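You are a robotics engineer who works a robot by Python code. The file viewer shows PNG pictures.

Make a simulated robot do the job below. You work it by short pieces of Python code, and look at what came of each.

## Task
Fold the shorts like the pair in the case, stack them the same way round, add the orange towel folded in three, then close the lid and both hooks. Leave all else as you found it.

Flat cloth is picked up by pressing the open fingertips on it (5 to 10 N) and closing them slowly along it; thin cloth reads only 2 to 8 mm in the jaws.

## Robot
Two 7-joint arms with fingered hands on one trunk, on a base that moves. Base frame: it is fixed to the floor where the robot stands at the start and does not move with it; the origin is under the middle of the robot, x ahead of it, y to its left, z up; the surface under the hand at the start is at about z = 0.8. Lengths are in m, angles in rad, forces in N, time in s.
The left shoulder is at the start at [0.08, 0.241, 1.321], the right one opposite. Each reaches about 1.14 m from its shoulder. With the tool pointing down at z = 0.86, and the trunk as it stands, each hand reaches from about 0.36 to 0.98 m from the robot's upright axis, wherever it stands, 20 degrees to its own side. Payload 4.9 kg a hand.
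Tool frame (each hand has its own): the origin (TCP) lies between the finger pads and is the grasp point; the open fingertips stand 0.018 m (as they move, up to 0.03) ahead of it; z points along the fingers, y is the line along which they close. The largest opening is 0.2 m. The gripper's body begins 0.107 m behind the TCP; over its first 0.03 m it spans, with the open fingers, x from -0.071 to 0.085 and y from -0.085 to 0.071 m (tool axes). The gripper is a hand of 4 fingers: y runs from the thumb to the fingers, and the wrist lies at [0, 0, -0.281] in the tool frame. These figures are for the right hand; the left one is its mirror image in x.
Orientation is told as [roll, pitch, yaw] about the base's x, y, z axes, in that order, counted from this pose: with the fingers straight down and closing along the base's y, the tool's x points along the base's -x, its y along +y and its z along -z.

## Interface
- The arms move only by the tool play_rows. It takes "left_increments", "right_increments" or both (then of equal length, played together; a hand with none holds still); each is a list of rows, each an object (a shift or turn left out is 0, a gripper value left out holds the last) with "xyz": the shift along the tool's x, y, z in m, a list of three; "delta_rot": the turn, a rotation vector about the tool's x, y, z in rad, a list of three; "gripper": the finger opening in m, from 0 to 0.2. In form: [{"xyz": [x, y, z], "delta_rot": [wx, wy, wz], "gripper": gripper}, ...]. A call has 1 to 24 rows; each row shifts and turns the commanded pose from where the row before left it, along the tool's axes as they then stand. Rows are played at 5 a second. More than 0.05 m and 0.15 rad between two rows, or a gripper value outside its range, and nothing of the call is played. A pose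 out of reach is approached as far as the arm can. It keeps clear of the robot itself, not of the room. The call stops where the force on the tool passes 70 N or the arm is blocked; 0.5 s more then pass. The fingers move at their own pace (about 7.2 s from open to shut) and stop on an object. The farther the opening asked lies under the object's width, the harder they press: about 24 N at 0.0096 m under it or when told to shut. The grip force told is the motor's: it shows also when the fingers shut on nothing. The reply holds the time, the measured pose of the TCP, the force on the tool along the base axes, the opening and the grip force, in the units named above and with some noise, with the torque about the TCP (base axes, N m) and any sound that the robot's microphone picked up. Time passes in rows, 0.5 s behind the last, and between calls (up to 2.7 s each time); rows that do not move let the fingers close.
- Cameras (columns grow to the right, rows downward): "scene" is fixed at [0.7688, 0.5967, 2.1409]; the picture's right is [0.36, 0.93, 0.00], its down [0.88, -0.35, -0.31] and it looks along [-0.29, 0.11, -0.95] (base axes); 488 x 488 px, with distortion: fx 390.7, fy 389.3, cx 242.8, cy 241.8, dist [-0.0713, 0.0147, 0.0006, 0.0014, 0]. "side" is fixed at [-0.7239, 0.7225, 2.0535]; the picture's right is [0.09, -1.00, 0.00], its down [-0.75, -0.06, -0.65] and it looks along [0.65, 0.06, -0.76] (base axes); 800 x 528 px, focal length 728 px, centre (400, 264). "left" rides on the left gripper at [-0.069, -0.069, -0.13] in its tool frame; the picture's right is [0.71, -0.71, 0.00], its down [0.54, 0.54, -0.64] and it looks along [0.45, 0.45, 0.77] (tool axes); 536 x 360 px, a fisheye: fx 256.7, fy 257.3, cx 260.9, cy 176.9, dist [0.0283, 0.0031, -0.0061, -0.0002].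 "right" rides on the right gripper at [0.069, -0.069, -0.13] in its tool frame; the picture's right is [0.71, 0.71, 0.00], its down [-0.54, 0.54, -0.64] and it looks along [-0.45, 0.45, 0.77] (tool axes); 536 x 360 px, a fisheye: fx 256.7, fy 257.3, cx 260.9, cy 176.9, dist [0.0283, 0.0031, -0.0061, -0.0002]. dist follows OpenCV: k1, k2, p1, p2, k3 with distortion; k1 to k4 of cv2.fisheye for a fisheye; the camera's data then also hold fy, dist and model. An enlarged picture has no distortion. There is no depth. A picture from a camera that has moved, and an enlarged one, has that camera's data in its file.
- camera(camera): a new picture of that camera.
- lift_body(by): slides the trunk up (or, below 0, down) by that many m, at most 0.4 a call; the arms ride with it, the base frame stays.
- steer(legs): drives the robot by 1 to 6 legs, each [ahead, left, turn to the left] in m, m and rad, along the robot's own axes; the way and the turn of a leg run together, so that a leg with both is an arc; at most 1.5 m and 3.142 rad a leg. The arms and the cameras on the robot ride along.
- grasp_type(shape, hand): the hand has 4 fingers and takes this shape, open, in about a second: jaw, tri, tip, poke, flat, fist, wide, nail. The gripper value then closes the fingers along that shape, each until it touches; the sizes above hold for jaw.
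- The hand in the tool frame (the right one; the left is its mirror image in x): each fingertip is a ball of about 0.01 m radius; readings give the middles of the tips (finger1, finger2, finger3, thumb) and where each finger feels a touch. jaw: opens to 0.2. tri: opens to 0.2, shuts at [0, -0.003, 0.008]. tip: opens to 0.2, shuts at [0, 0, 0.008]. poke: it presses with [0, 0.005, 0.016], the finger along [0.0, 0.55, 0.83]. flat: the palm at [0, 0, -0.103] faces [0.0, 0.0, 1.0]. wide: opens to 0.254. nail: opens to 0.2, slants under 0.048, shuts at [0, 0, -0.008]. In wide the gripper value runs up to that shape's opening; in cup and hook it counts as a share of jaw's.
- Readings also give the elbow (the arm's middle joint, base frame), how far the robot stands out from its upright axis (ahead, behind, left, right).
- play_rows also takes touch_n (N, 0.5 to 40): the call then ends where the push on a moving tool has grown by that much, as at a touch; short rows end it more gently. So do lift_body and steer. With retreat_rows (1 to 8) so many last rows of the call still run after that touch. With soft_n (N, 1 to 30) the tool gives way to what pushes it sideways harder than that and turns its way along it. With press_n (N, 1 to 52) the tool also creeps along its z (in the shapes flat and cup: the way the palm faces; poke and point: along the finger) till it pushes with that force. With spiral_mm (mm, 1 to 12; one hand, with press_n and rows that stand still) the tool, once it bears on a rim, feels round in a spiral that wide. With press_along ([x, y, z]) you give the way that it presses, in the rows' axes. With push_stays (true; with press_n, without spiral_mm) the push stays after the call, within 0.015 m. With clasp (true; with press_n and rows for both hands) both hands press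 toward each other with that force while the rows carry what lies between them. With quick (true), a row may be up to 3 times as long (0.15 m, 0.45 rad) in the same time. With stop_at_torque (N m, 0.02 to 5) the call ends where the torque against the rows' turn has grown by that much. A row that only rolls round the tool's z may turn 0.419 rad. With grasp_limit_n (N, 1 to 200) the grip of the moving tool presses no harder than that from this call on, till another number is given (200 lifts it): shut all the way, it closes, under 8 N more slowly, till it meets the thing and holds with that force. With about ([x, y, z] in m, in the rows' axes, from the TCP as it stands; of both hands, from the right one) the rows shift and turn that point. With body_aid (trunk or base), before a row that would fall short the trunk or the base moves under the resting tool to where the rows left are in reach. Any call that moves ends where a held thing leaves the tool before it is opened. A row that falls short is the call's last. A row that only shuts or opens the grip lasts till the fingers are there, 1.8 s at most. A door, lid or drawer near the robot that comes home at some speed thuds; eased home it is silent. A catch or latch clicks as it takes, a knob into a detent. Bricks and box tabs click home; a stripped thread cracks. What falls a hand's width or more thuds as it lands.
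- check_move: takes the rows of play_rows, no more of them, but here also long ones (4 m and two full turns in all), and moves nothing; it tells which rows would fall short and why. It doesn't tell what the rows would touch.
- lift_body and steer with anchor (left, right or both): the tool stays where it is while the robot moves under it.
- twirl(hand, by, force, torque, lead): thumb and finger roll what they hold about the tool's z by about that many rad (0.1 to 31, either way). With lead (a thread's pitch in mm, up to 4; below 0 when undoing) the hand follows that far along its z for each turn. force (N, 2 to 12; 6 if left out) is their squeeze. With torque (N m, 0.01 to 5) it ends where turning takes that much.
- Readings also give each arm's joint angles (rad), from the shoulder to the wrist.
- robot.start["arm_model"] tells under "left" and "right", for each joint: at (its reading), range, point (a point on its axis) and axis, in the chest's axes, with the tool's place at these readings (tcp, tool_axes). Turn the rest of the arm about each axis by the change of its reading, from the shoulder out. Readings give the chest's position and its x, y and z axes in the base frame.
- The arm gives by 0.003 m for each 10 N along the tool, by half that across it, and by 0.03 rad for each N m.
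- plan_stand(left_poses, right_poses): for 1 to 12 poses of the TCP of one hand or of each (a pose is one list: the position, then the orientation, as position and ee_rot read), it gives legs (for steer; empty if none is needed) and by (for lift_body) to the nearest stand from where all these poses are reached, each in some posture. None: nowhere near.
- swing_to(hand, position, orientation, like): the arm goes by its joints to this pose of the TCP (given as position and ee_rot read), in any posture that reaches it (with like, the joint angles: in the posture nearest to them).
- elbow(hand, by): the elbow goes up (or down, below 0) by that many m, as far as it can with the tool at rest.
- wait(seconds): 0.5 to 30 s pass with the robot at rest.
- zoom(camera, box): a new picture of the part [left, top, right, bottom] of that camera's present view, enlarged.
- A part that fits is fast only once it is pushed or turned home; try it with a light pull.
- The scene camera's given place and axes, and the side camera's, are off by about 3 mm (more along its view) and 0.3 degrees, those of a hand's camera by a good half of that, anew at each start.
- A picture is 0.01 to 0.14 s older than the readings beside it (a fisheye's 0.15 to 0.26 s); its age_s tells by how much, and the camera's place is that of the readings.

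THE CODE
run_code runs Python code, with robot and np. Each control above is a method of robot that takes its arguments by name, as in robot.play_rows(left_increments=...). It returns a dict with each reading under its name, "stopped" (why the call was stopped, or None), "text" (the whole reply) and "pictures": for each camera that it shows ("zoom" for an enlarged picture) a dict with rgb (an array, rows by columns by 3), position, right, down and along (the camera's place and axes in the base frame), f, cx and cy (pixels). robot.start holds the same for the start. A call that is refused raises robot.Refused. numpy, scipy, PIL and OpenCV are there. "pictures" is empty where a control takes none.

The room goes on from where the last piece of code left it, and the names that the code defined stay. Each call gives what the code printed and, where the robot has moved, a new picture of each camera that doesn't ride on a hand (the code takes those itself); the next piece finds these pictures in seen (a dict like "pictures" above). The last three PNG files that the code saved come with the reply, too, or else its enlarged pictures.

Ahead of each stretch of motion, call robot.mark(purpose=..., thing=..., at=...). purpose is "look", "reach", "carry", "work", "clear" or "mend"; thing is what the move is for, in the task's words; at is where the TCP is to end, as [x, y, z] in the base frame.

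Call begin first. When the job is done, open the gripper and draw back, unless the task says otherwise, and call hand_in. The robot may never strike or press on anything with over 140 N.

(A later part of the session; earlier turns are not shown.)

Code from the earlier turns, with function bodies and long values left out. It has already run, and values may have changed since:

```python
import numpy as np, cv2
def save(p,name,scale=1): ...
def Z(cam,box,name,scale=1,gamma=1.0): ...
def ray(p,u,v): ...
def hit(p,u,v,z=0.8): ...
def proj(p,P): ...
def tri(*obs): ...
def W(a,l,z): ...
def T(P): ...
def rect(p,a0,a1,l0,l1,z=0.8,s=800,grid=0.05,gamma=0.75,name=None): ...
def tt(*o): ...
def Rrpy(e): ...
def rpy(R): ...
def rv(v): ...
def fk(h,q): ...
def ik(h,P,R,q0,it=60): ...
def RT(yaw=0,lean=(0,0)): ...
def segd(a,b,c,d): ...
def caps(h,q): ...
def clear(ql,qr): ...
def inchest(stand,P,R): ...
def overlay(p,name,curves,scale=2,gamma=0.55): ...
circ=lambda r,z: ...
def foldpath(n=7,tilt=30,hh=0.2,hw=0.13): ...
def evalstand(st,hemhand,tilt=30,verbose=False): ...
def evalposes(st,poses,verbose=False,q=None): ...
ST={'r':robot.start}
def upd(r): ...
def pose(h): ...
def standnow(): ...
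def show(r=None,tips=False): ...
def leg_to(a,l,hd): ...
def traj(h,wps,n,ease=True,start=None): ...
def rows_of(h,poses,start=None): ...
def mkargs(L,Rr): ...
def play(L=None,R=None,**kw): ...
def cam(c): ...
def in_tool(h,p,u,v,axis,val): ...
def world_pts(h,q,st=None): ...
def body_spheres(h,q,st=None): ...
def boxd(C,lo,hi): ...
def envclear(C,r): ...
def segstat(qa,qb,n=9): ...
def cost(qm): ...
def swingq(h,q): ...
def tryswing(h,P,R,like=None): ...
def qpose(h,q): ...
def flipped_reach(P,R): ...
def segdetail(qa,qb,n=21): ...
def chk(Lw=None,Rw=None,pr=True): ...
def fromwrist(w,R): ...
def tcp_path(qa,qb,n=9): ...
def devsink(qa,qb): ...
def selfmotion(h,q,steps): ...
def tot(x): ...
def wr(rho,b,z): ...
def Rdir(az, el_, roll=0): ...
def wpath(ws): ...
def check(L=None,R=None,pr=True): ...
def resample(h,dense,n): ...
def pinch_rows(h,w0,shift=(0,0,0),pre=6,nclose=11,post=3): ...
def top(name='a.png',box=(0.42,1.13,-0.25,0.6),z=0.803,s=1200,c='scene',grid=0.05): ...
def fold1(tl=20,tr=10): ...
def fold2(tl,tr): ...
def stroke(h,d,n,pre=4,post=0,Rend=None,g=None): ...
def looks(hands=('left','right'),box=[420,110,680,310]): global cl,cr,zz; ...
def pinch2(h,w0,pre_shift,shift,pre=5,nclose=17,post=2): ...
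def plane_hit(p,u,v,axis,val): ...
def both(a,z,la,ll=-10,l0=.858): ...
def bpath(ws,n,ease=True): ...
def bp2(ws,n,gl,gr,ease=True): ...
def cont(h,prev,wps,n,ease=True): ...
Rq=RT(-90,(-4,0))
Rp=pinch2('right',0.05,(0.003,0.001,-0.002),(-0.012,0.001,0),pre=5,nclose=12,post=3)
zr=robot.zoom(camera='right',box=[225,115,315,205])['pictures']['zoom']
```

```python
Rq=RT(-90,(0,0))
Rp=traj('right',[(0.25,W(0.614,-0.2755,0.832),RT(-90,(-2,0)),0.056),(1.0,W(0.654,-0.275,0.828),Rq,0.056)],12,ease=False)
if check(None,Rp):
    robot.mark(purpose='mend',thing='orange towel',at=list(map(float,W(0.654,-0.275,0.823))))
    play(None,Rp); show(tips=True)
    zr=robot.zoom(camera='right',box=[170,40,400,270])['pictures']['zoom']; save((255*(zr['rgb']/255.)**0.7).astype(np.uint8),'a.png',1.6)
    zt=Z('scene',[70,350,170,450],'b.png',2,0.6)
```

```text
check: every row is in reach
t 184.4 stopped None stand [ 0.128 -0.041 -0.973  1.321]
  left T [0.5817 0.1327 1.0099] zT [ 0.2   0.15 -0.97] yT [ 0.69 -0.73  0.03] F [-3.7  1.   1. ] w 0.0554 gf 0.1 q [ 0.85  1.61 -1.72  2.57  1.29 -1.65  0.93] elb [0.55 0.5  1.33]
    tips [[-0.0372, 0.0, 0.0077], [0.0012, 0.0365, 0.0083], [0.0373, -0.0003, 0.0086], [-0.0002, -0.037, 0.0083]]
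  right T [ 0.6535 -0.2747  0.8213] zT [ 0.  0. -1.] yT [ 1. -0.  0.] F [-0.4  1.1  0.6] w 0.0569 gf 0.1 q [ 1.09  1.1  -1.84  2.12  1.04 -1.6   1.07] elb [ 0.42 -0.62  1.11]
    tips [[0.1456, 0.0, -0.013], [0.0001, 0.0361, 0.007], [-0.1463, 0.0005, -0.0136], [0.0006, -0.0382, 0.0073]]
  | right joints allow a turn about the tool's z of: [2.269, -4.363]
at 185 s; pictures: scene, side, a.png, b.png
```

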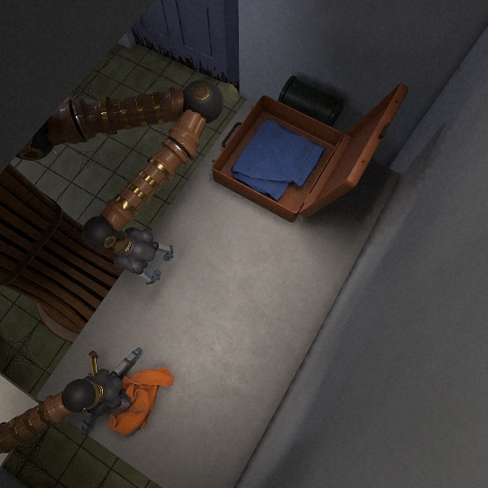

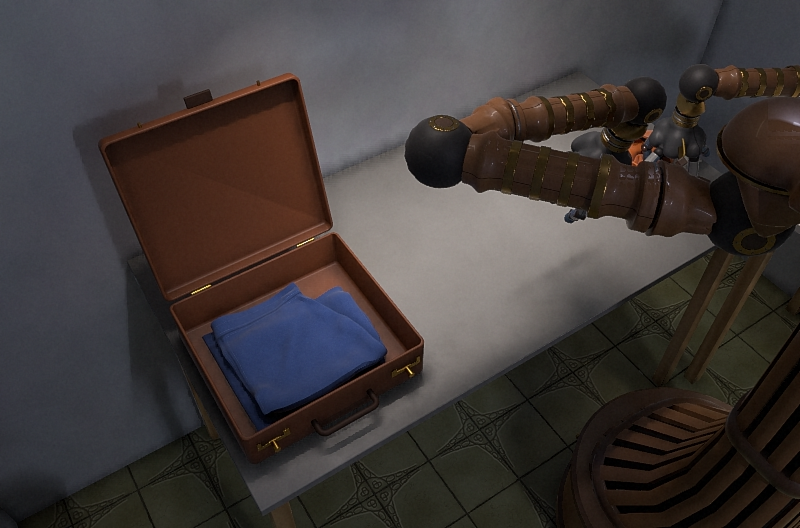

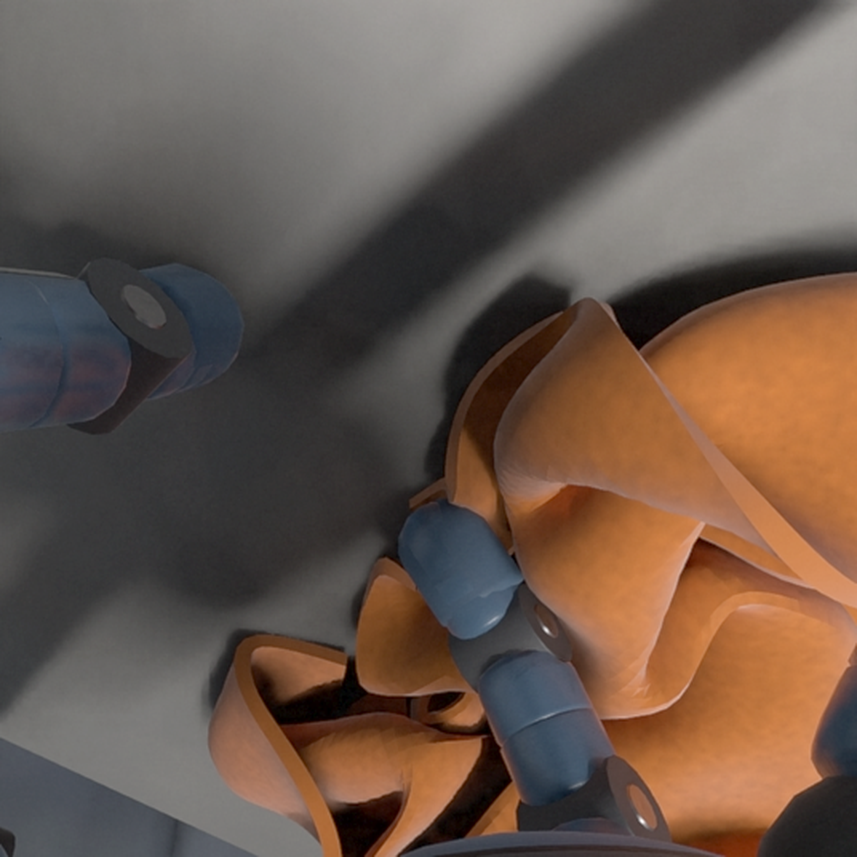

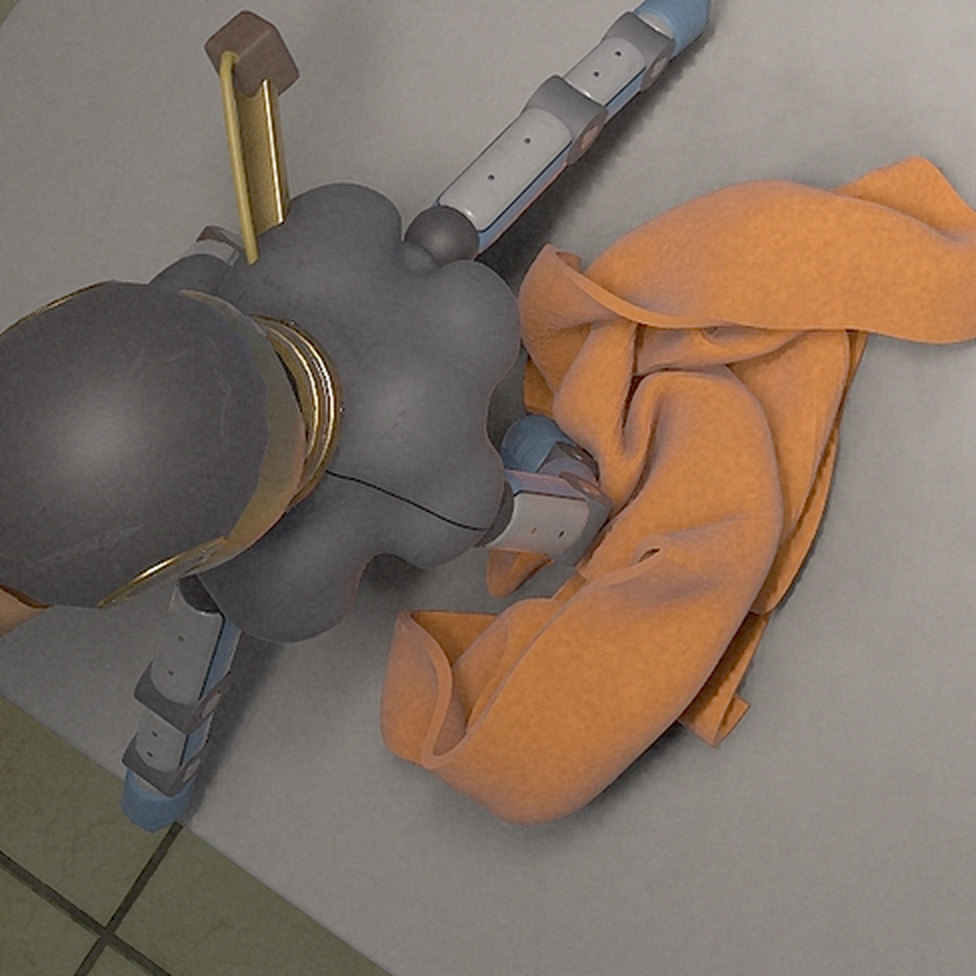

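```python
Rq=RT(-90,(0,0))
Rp=traj('right',[(0.08,W(0.652,-0.2747,0.8198),Rq,0.056),(1.0,W(0.535,-0.272,0.8198),Rq,0.056)],12,ease=True)
Rp+=cont('right',Rp,[(1.0,W(0.537,-0.272,0.836),Rq,0.056)],2)
if check(None,Rp):
    play(None,Rp); show(tips=True)
    zr=robot.zoom(camera='right',box=[170,40,400,270])['pictures']['zoom']; save((255*(zr['rgb']/255.)**0.7).astype(np.uint8),'a.png',1.6)
    zt=Z('scene',[70,350,170,450],'b.png',2,0.6)
    rect(zr,0.54,0.75,-0.37,-0.17,0.804,4000,0.02,0.7,'c.png')
```

```text
check: every row is in reach
t 187.9 stopped None stand [ 0.128 -0.041 -0.973  1.322]
  left T [0.5816 0.1325 1.0099] zT [ 0.2   0.15 -0.97] yT [ 0.69 -0.73  0.03] F [-3.7  1.   0.9] w 0.0554 gf 0.0 q [ 0.85  1.61 -1.72  2.57  1.29 -1.65  0.93] elb [0.55 0.5  1.33]
    tips [[-0.0372, 0.0, 0.0077], [0.0012, 0.0365, 0.0083], [0.0373, -0.0003, 0.0086], [-0.0002, -0.037, 0.0083]]
  right T [ 0.5377 -0.2726  0.8354] zT [-0. -0. -1.] yT [ 1.  0. -0.] F [0.5 0.2 0.1] w 0.0559 gf 0.1 q [ 1.25  1.11 -2.    2.41  0.96 -1.65  1.21] elb [ 0.36 -0.65  1.11]
    tips [[0.1456, 0.0, -0.013], [-0.0001, 0.0374, 0.0084], [-0.1463, 0.0005, -0.0136], [0.0006, -0.0382, 0.0073]]
  | right joints allow a turn about the tool's z of: [2.094, -4.887]
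at 188 s; pictures: scene, side, a.png, b.png, c.png
```

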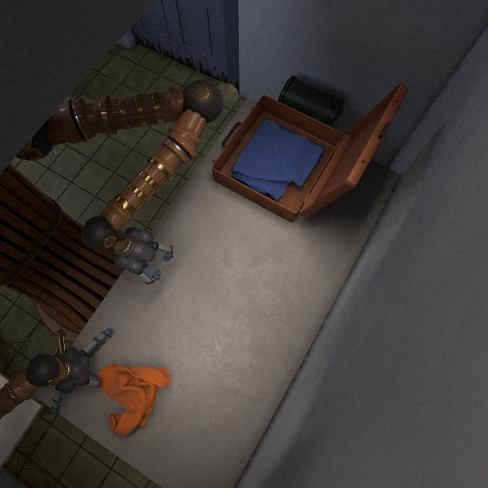

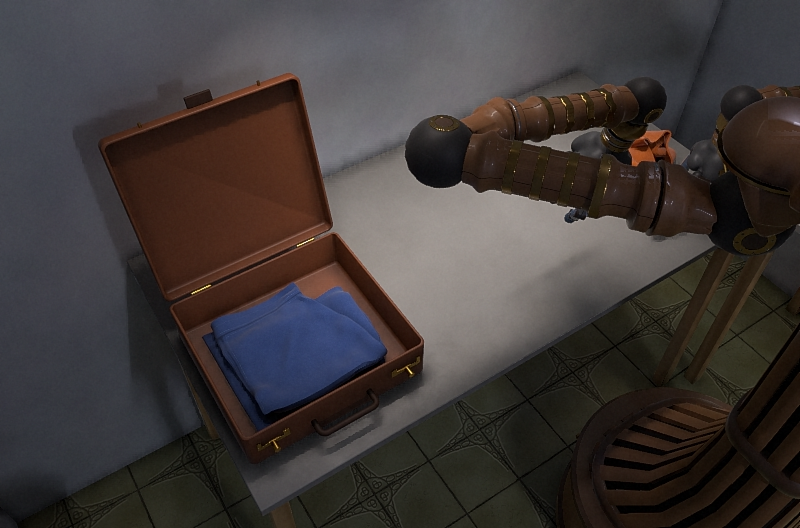

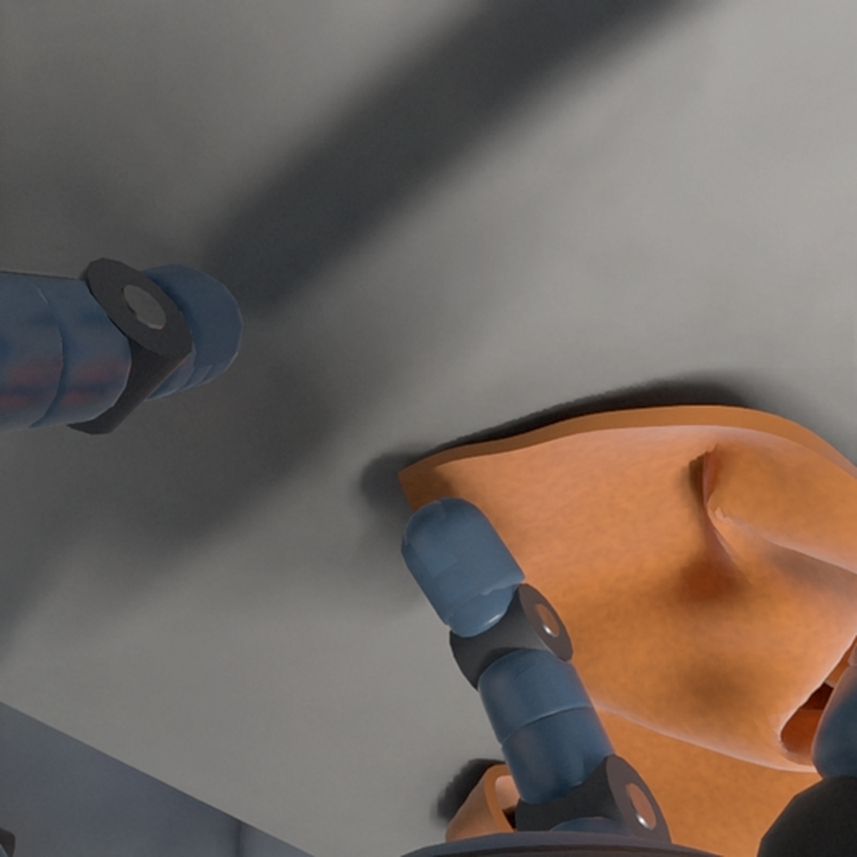

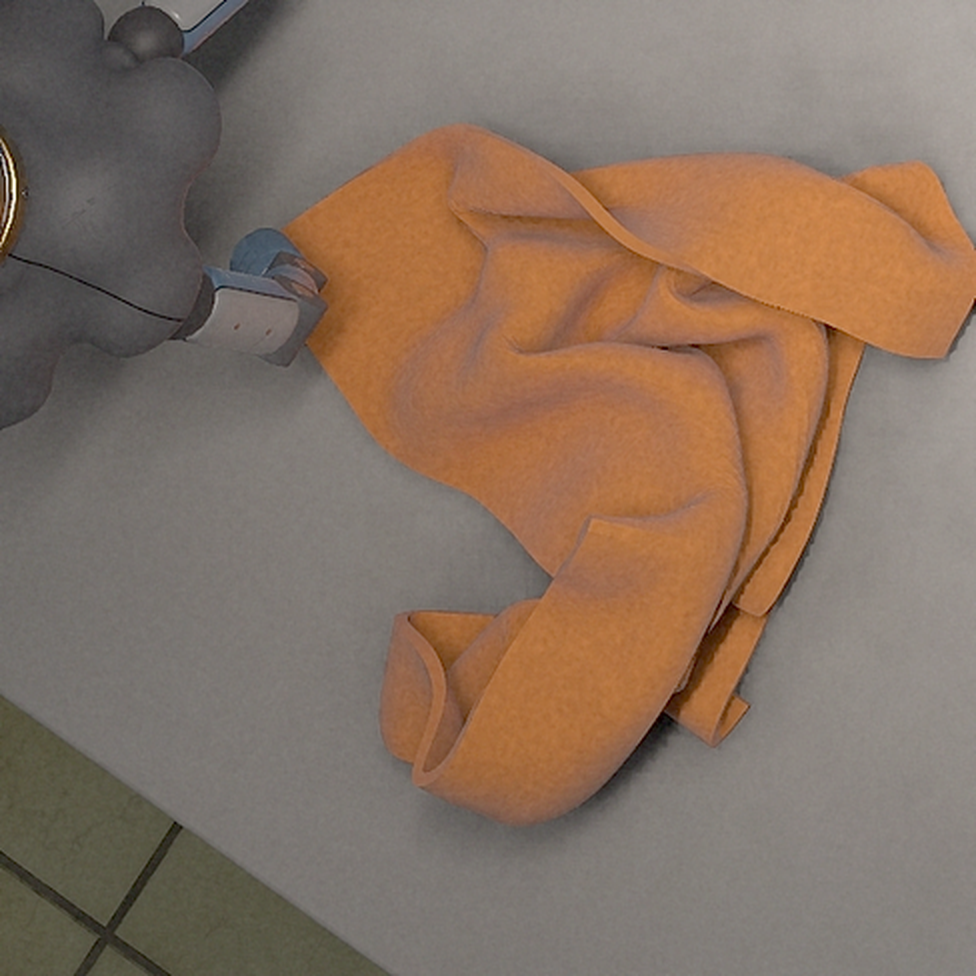

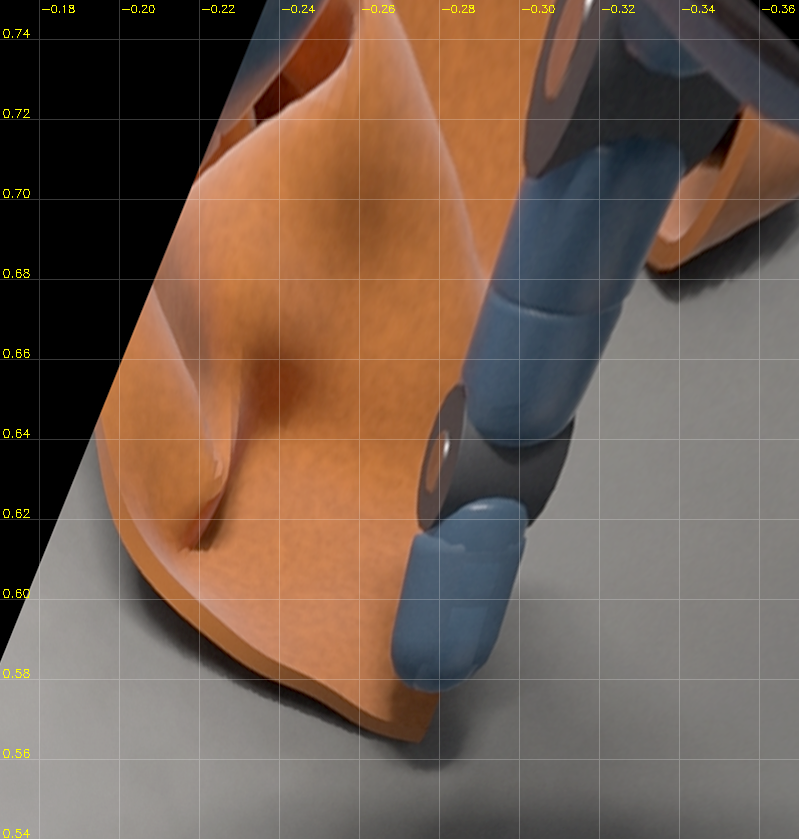

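```python
Rq=RT(-90,(0,0))
Rp=traj('right',[(0.3,W(0.565,-0.272,0.846),Rq,0.048),(0.7,W(0.607,-0.271,0.843),Rq,0.048),(1.0,W(0.612,-0.271,0.8225),Rq,0.048)],9)
if check(None,Rp):
    robot.mark(purpose='reach',thing='orange towel',at=list(map(float,W(0.612,-0.271,0.821))))
    play(None,Rp); show(tips=True)
    zr=robot.zoom(camera='right',box=[170,40,400,270])['pictures']['zoom']; save((255*(zr['rgb']/255.)**0.7).astype(np.uint8),'a.png',1.6)
```

```text
check: every row is in reach
t 190.0 stopped None stand [ 0.128 -0.041 -0.973  1.322]
  left T [0.5816 0.1327 1.0099] zT [ 0.2   0.15 -0.97] yT [ 0.69 -0.73  0.03] F [-3.7  1.   0.9] w 0.0554 gf 0.1 q [ 0.85  1.61 -1.72  2.57  1.29 -1.65  0.93] elb [0.55 0.5  1.33]
    tips [[-0.0372, 0.0, 0.0077], [0.0012, 0.0365, 0.0083], [0.0373, -0.0003, 0.0086], [-0.0002, -0.037, 0.0083]]
  right T [ 0.612  -0.2712  0.8228] zT [ 0. -0. -1.] yT [1. 0. 0.] F [1.8 0.9 2.6] w 0.0475 gf 0.0 q [ 1.14  1.1  -1.9   2.22  1.   -1.62  1.12] elb [ 0.4  -0.63  1.11]
    tips [[0.1456, 0.0, -0.013], [0.0002, 0.0336, 0.0078], [-0.1456, 0.0002, -0.0146], [0.0002, -0.0328, 0.0082]]
  | right joints allow a turn about the tool's z of: [2.094, -4.538]
at 190 s; pictures: scene, side, a.png
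```

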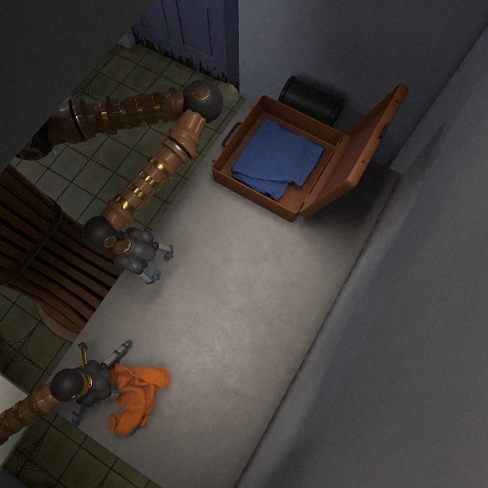

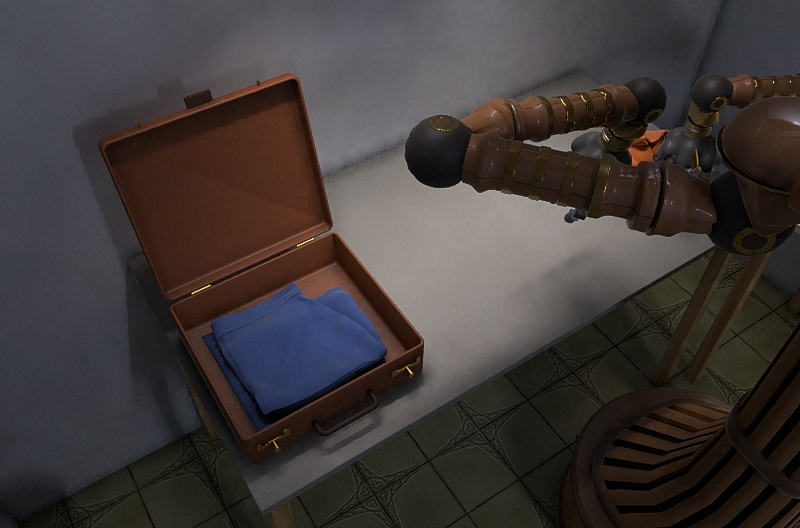

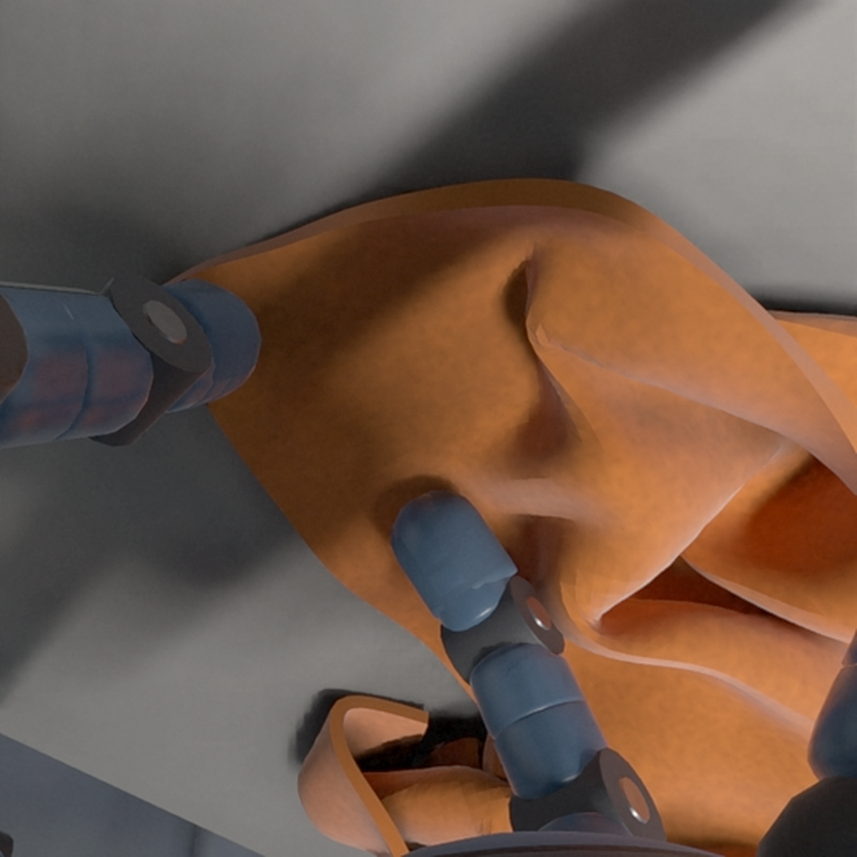

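```python
Rp=pinch2('right',0.048,(0,0,-0.002),(0,0,0),pre=4,nclose=12,post=2)
play(None,Rp,press_n=7); show(tips=True)
if ST['r']['right_grip_width']>0.001 or True:
    zr=robot.zoom(camera='right',box=[170,40,400,270])['pictures']['zoom']; save((255*(zr['rgb']/255.)**0.7).astype(np.uint8),'a.png',1.6)
```

```text
t 194.2 stopped None stand [ 0.128 -0.041 -0.973  1.322]
  left T [0.5815 0.1329 1.0098] zT [ 0.2   0.15 -0.97] yT [ 0.69 -0.73  0.03] F [-3.7  0.1  0.6] w 0.0554 gf 0.0 q [ 0.85  1.61 -1.72  2.57  1.29 -1.65  0.93] elb [0.55 0.5  1.33]
    tips [[-0.0372, 0.0, 0.0077], [0.0012, 0.0365, 0.0083], [0.0373, -0.0003, 0.0086], [-0.0002, -0.037, 0.0083]]
  right T [ 0.6117 -0.2712  0.816 ] zT [ 0. -0. -1.] yT [1. 0. 0.] F [-0.4 -0.6  6.6] w 0.0237 gf 23.9 q [ 1.15  1.09 -1.91  2.21  0.99 -1.61  1.12] elb [ 0.4  -0.63  1.1 ]
    tips [[0.116, 0.0003, 0.0059], [0.0, 0.0091, 0.0008], [-0.1148, -0.0001, 0.0058], [-0.001, -0.0116, 0.0028]]
  | left_mean force: [-3.17, -1.86, 0.76]
  | right_mean force: [1.17, -0.44, 5.38]
  | right joints allow a turn about the tool's z of: [2.269, -4.538]
at 194 s; pictures: scene, side, a.png
```

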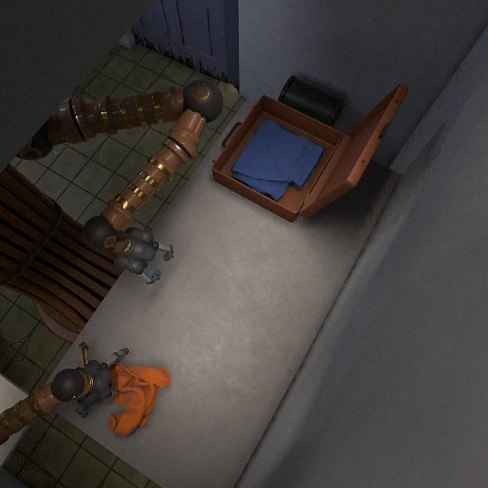

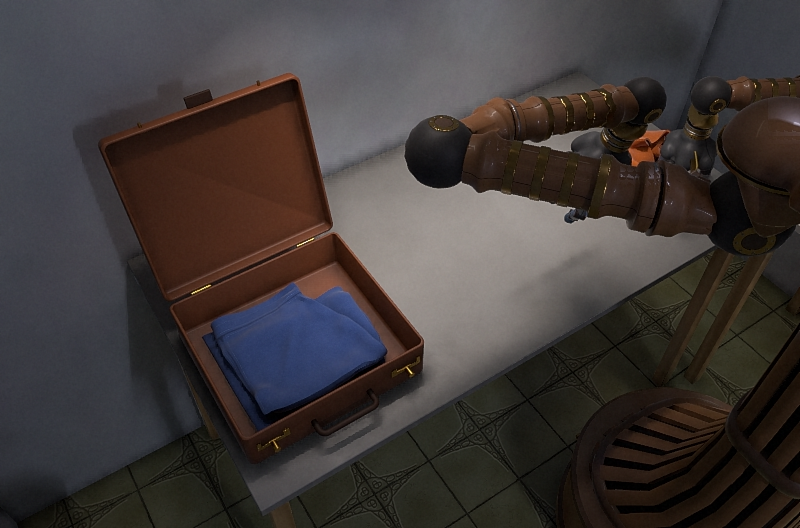

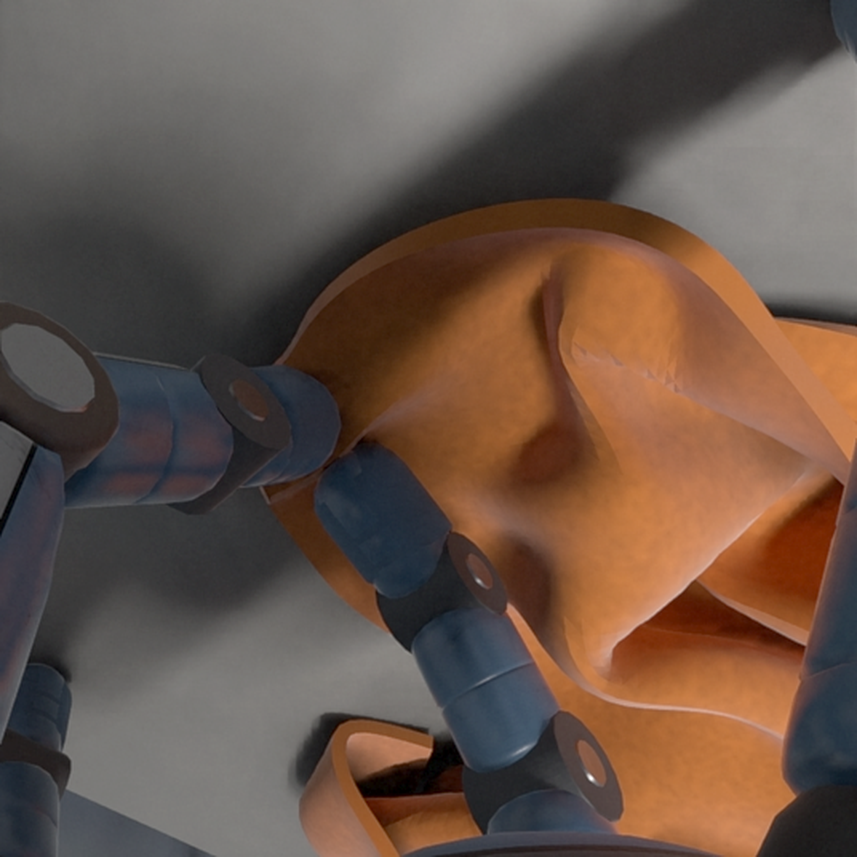

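```python
Rq=RT(-90,(0,0))
Rp=traj('right',[(1.0,W(0.625,-0.268,0.875),Rq,0.0)],7)
robot.mark(purpose='work',thing='orange towel',at=list(map(float,W(0.76,-0.10,1.42))))
play(None,Rp); show(tips=True)
zr=robot.zoom(camera='right',box=[170,40,400,270])['pictures']['zoom']; save((255*(zr['rgb']/255.)**0.7).astype(np.uint8),'a.png',1.6)
```

```text
t 196.1 stopped None stand [ 0.128 -0.041 -0.973  1.322]
  left T [0.5816 0.1325 1.0099] zT [ 0.2   0.15 -0.97] yT [ 0.69 -0.73  0.03] F [-3.6  0.1  0.6] w 0.0554 gf 0.0 q [ 0.85  1.61 -1.72  2.57  1.29 -1.65  0.93] elb [0.55 0.5  1.33]
    tips [[-0.0372, 0.0, 0.0077], [0.0012, 0.0365, 0.0083], [0.0373, -0.0003, 0.0086], [-0.0002, -0.037, 0.0083]]
  right T [ 0.6247 -0.2687  0.8731] zT [ 0. -0. -1.] yT [ 1.   -0.01  0.  ] F [-2.3  0.1 -0.6] w 0.0236 gf 23.8 q [ 1.11  1.13 -1.78  2.25  1.09 -1.7   1.15] elb [ 0.42 -0.63  1.12]
    tips [[0.116, 0.0003, 0.0059], [0.0, 0.0091, 0.0008], [-0.1148, -0.0001, 0.0058], [-0.001, -0.0116, 0.0028]]
  | right joints allow a turn about the tool's z of: [2.094, -4.363]
at 196 s; pictures: scene, side, a.png
```

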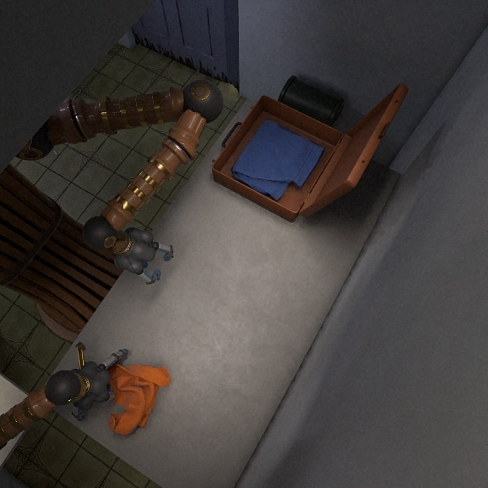

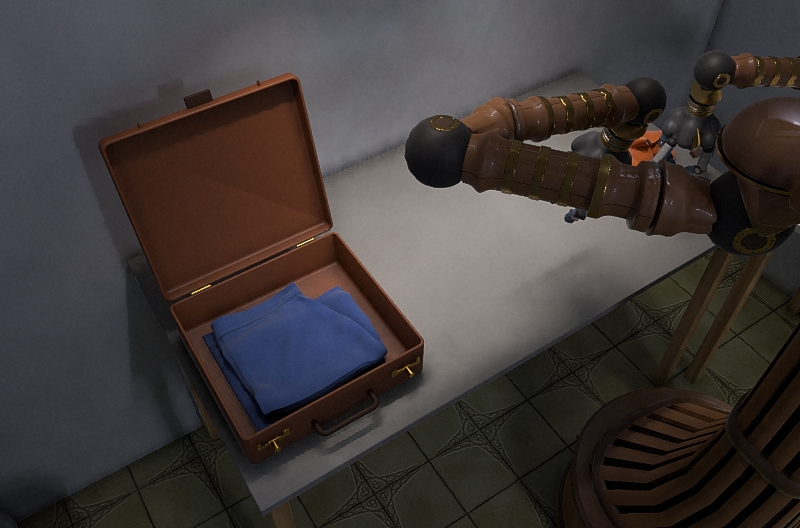

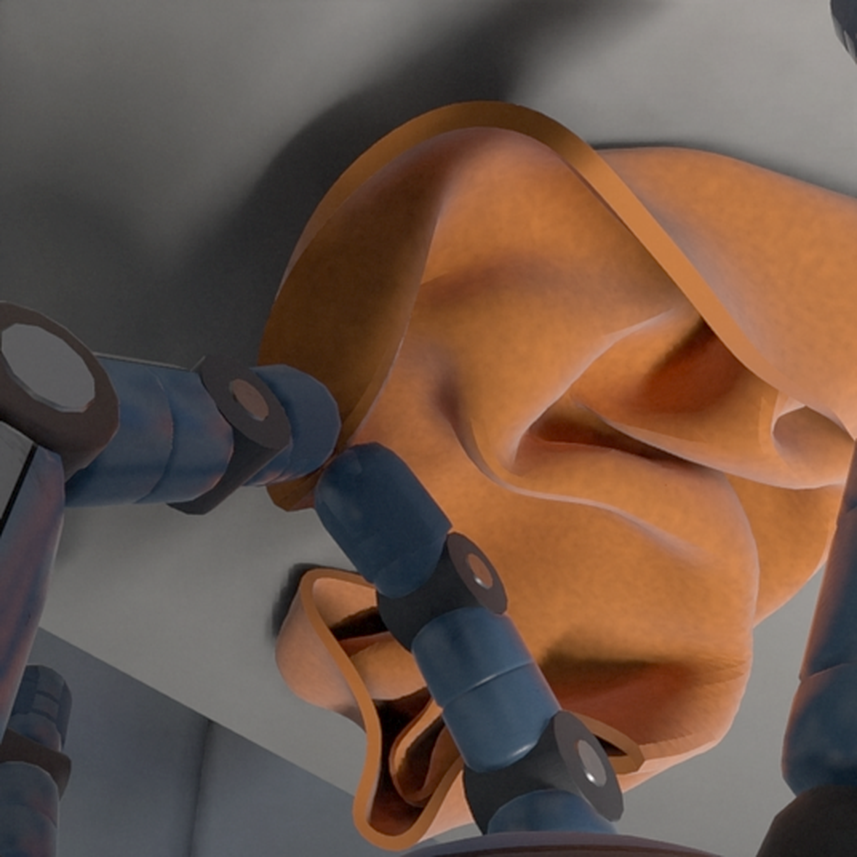

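```python
Rp=traj('right',[(0.45,W(0.70,-0.22,1.12),RT(-90,(-15,0)),0.0),(1.0,W(0.78,-0.10,1.44),RT(-90,(-45,0)),0.0)],22)
Lp=traj('left',[(1.0,W(0.60,0.17,1.13),RT(-180,(-36,32)),0.07)],22)
if check(Lp,Rp):
    play(Lp,Rp); show()
    looks(box=[500,20,800,220])
```

```text
check: left hand would fall short: row 2, 3, 4, 5, 6, 7, 8, 9, 10, 11, 12, 13, 14, 15, 16, 17, 18 (row 2: joint 4 at its end (1 is at the shoulder); short by 0.004 m and 0.035 rad; the last pose is in reach with the trunk moved by -0.25 m; with body_aid the robot loo
at 199 s; pictures: scene, side
```

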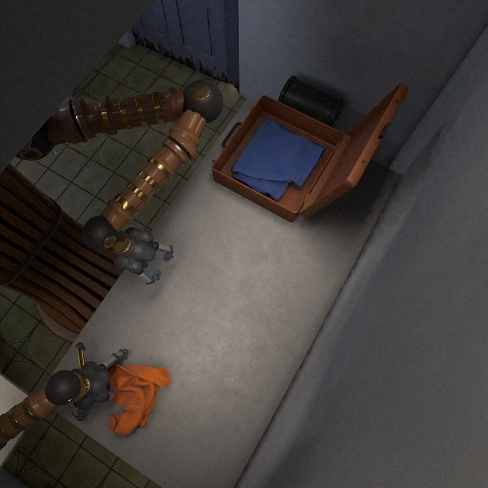

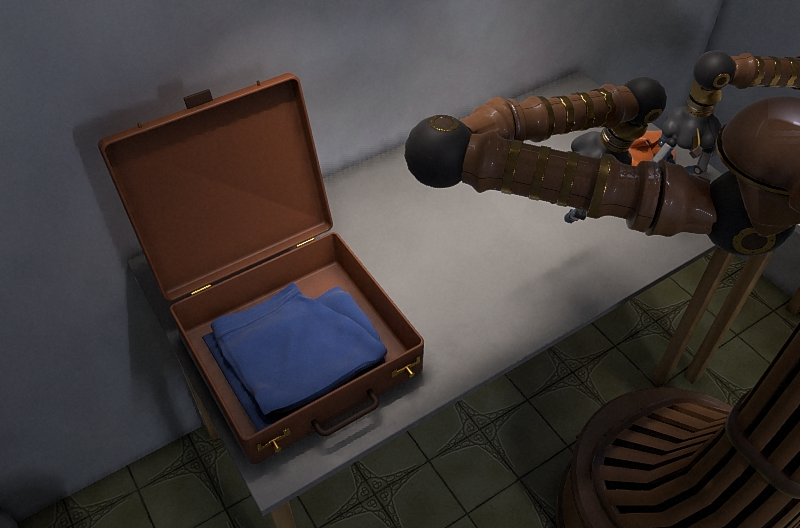

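```python
Rp=traj('right',[(0.45,W(0.71,-0.22,1.12),RT(-90,(-15,0)),0.0),(1.0,W(0.80,-0.11,1.44),RT(-90,(-45,0)),0.0)],22)
Lp=traj('left',[(1.0,W(0.70,0.14,1.12),RT(-198,(-20,42)),0.07)],22)
if check(Lp,Rp):
    play(Lp,Rp); show()
    looks(box=[480,0,780,200])
```

```text
check: left hand would fall short: row 2, 4, 6, 7, 9 (row 2: joint 4 at its end (1 is at the shoulder); short by 0.003 m and 0.035 rad; another posture of the arm reaches the last pose; with body_aid the robot looks for a place from which the rows are in reach)
at 202 s; pictures: scene, side
```

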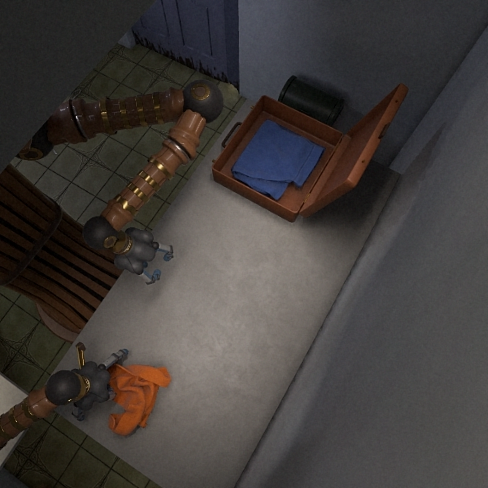

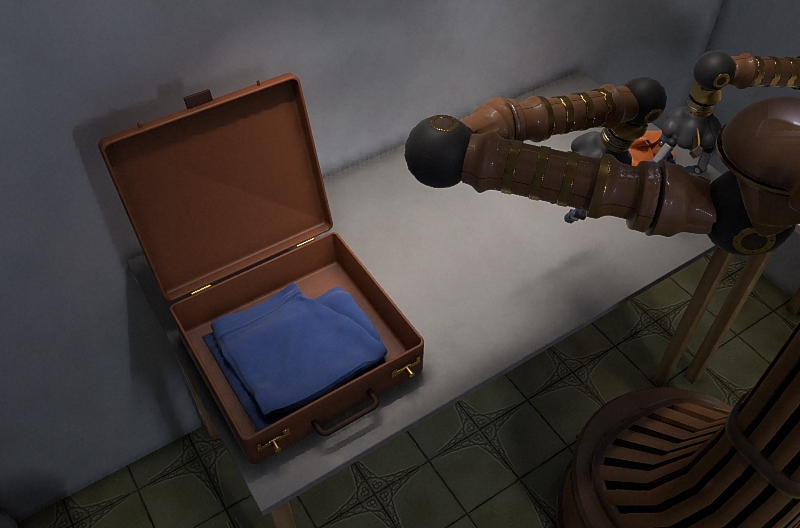

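```python
Lp=traj('left',[(0.3,W(0.655,0.135,1.04),RT(-150,(-12,2)),0.07),(1.0,W(0.71,0.14,1.12),RT(-198,(-20,42)),0.07)],22)
if check(Lp,Rp):
    play(Lp,Rp); show()
    looks(box=[480,0,780,200])
```

```text
check: every row is in reach
t 210.3 stopped None stand [ 0.128 -0.041 -0.973  1.322]
  left T [0.7098 0.1412 1.1194] zT [ 0.31 -0.66 -0.69] yT [-0.4  -0.75  0.53] F [-1.7  0.6 -3.9] w 0.0705 gf 0.0 q [ 1.4   1.35 -1.47  2.32  1.65 -1.   -1.  ] elb [0.34 0.62 1.23]
  right T [ 0.7995 -0.1116  1.4408] zT [ 0.71  0.   -0.71] yT [ 0.71 -0.    0.71] F [-0.7  0.7 -2. ] w 0.0206 gf 23.9 q [ 0.64  1.95 -1.03  2.02  1.36 -1.74  1.36] elb [ 0.55 -0.5   1.51]
  | left joints allow a turn about the tool's z of: [1.92, -4.887]
  | right joints allow a turn about the tool's z of: [1.745, -4.189]
at 211 s; pictures: scene, side, l.png, r.png, z.png
```

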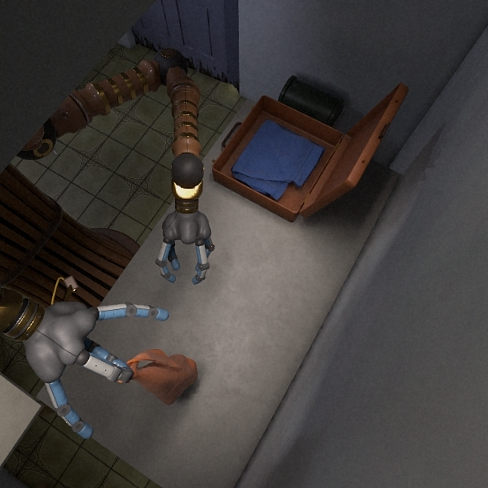

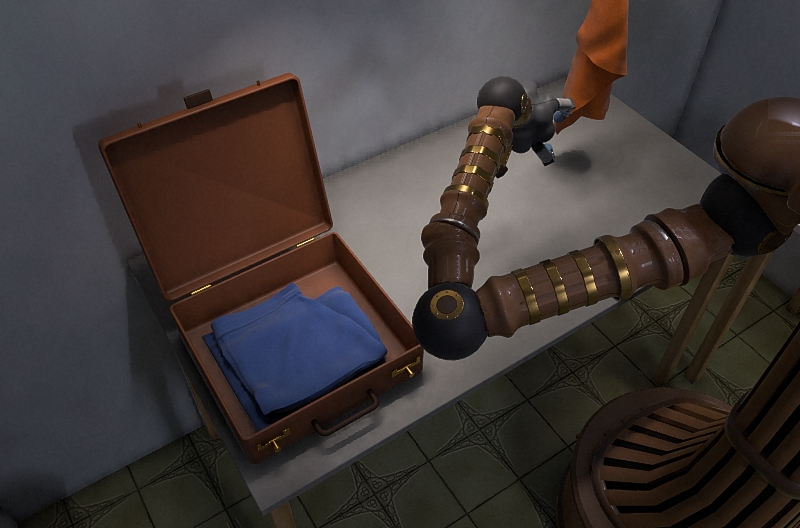

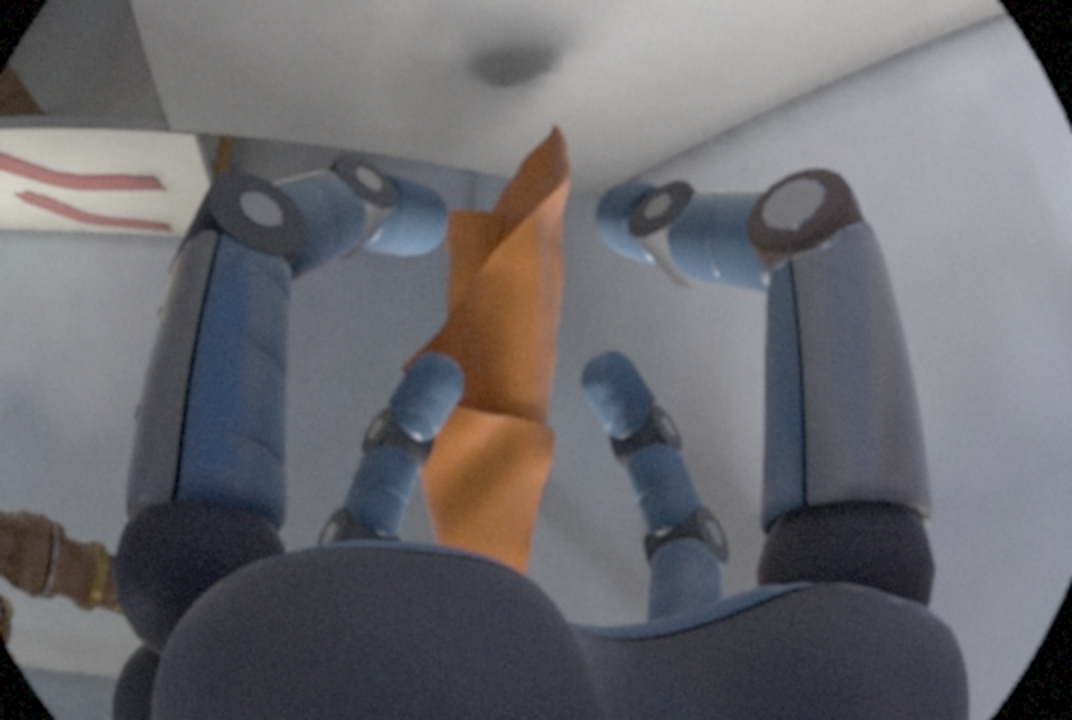

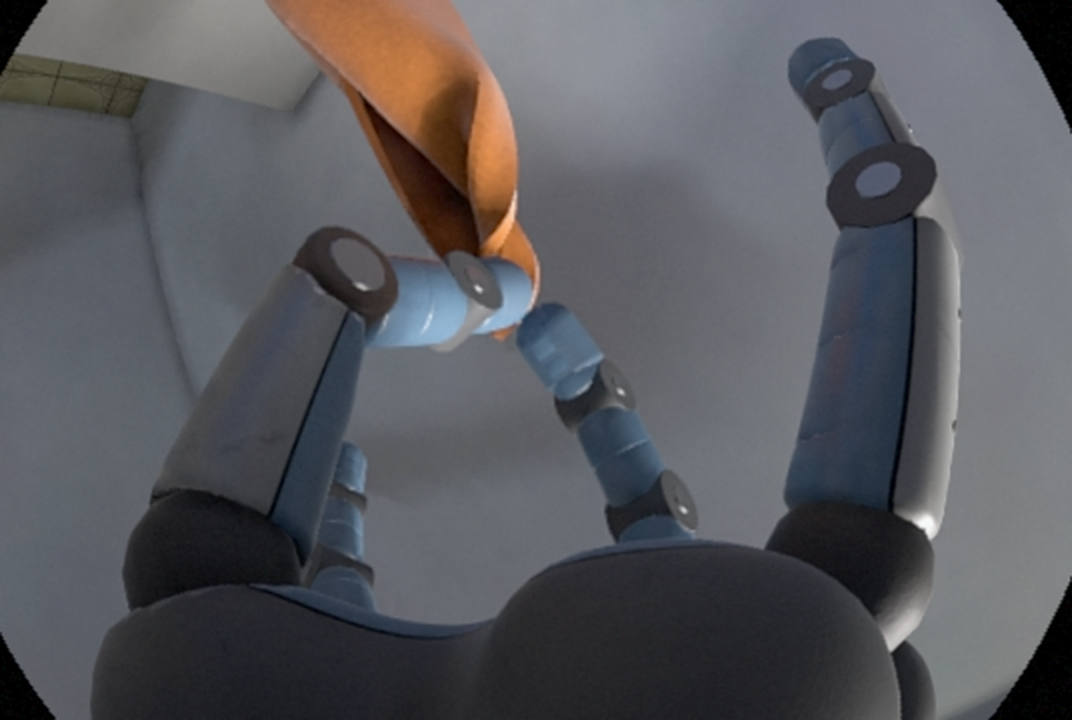

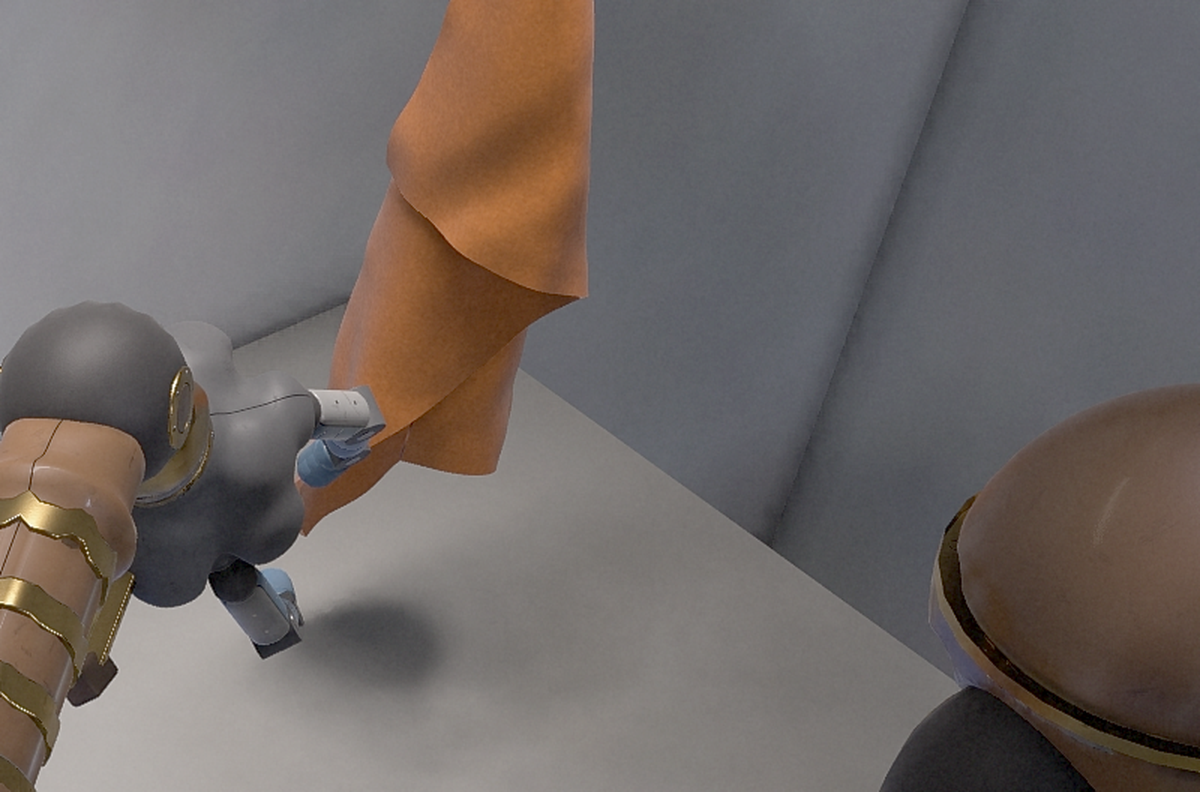

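```python
zs=Z('side',[530,0,710,119],'a.png',1.3,0.7)
zl=robot.zoom(camera='left',box=[150,40,370,290])['pictures']['zoom']; save((255*(zl['rgb']/255.)**0.7).astype(np.uint8)[::-1,::-1].copy(),'b.png',2); print(zl['rgb'].shape)
zt=Z('scene',[115,325,215,425],'c.png',2,0.6)
```

```text
(536, 536, 3)
at 215 s; pictures: a.png, b.png, c.png
```

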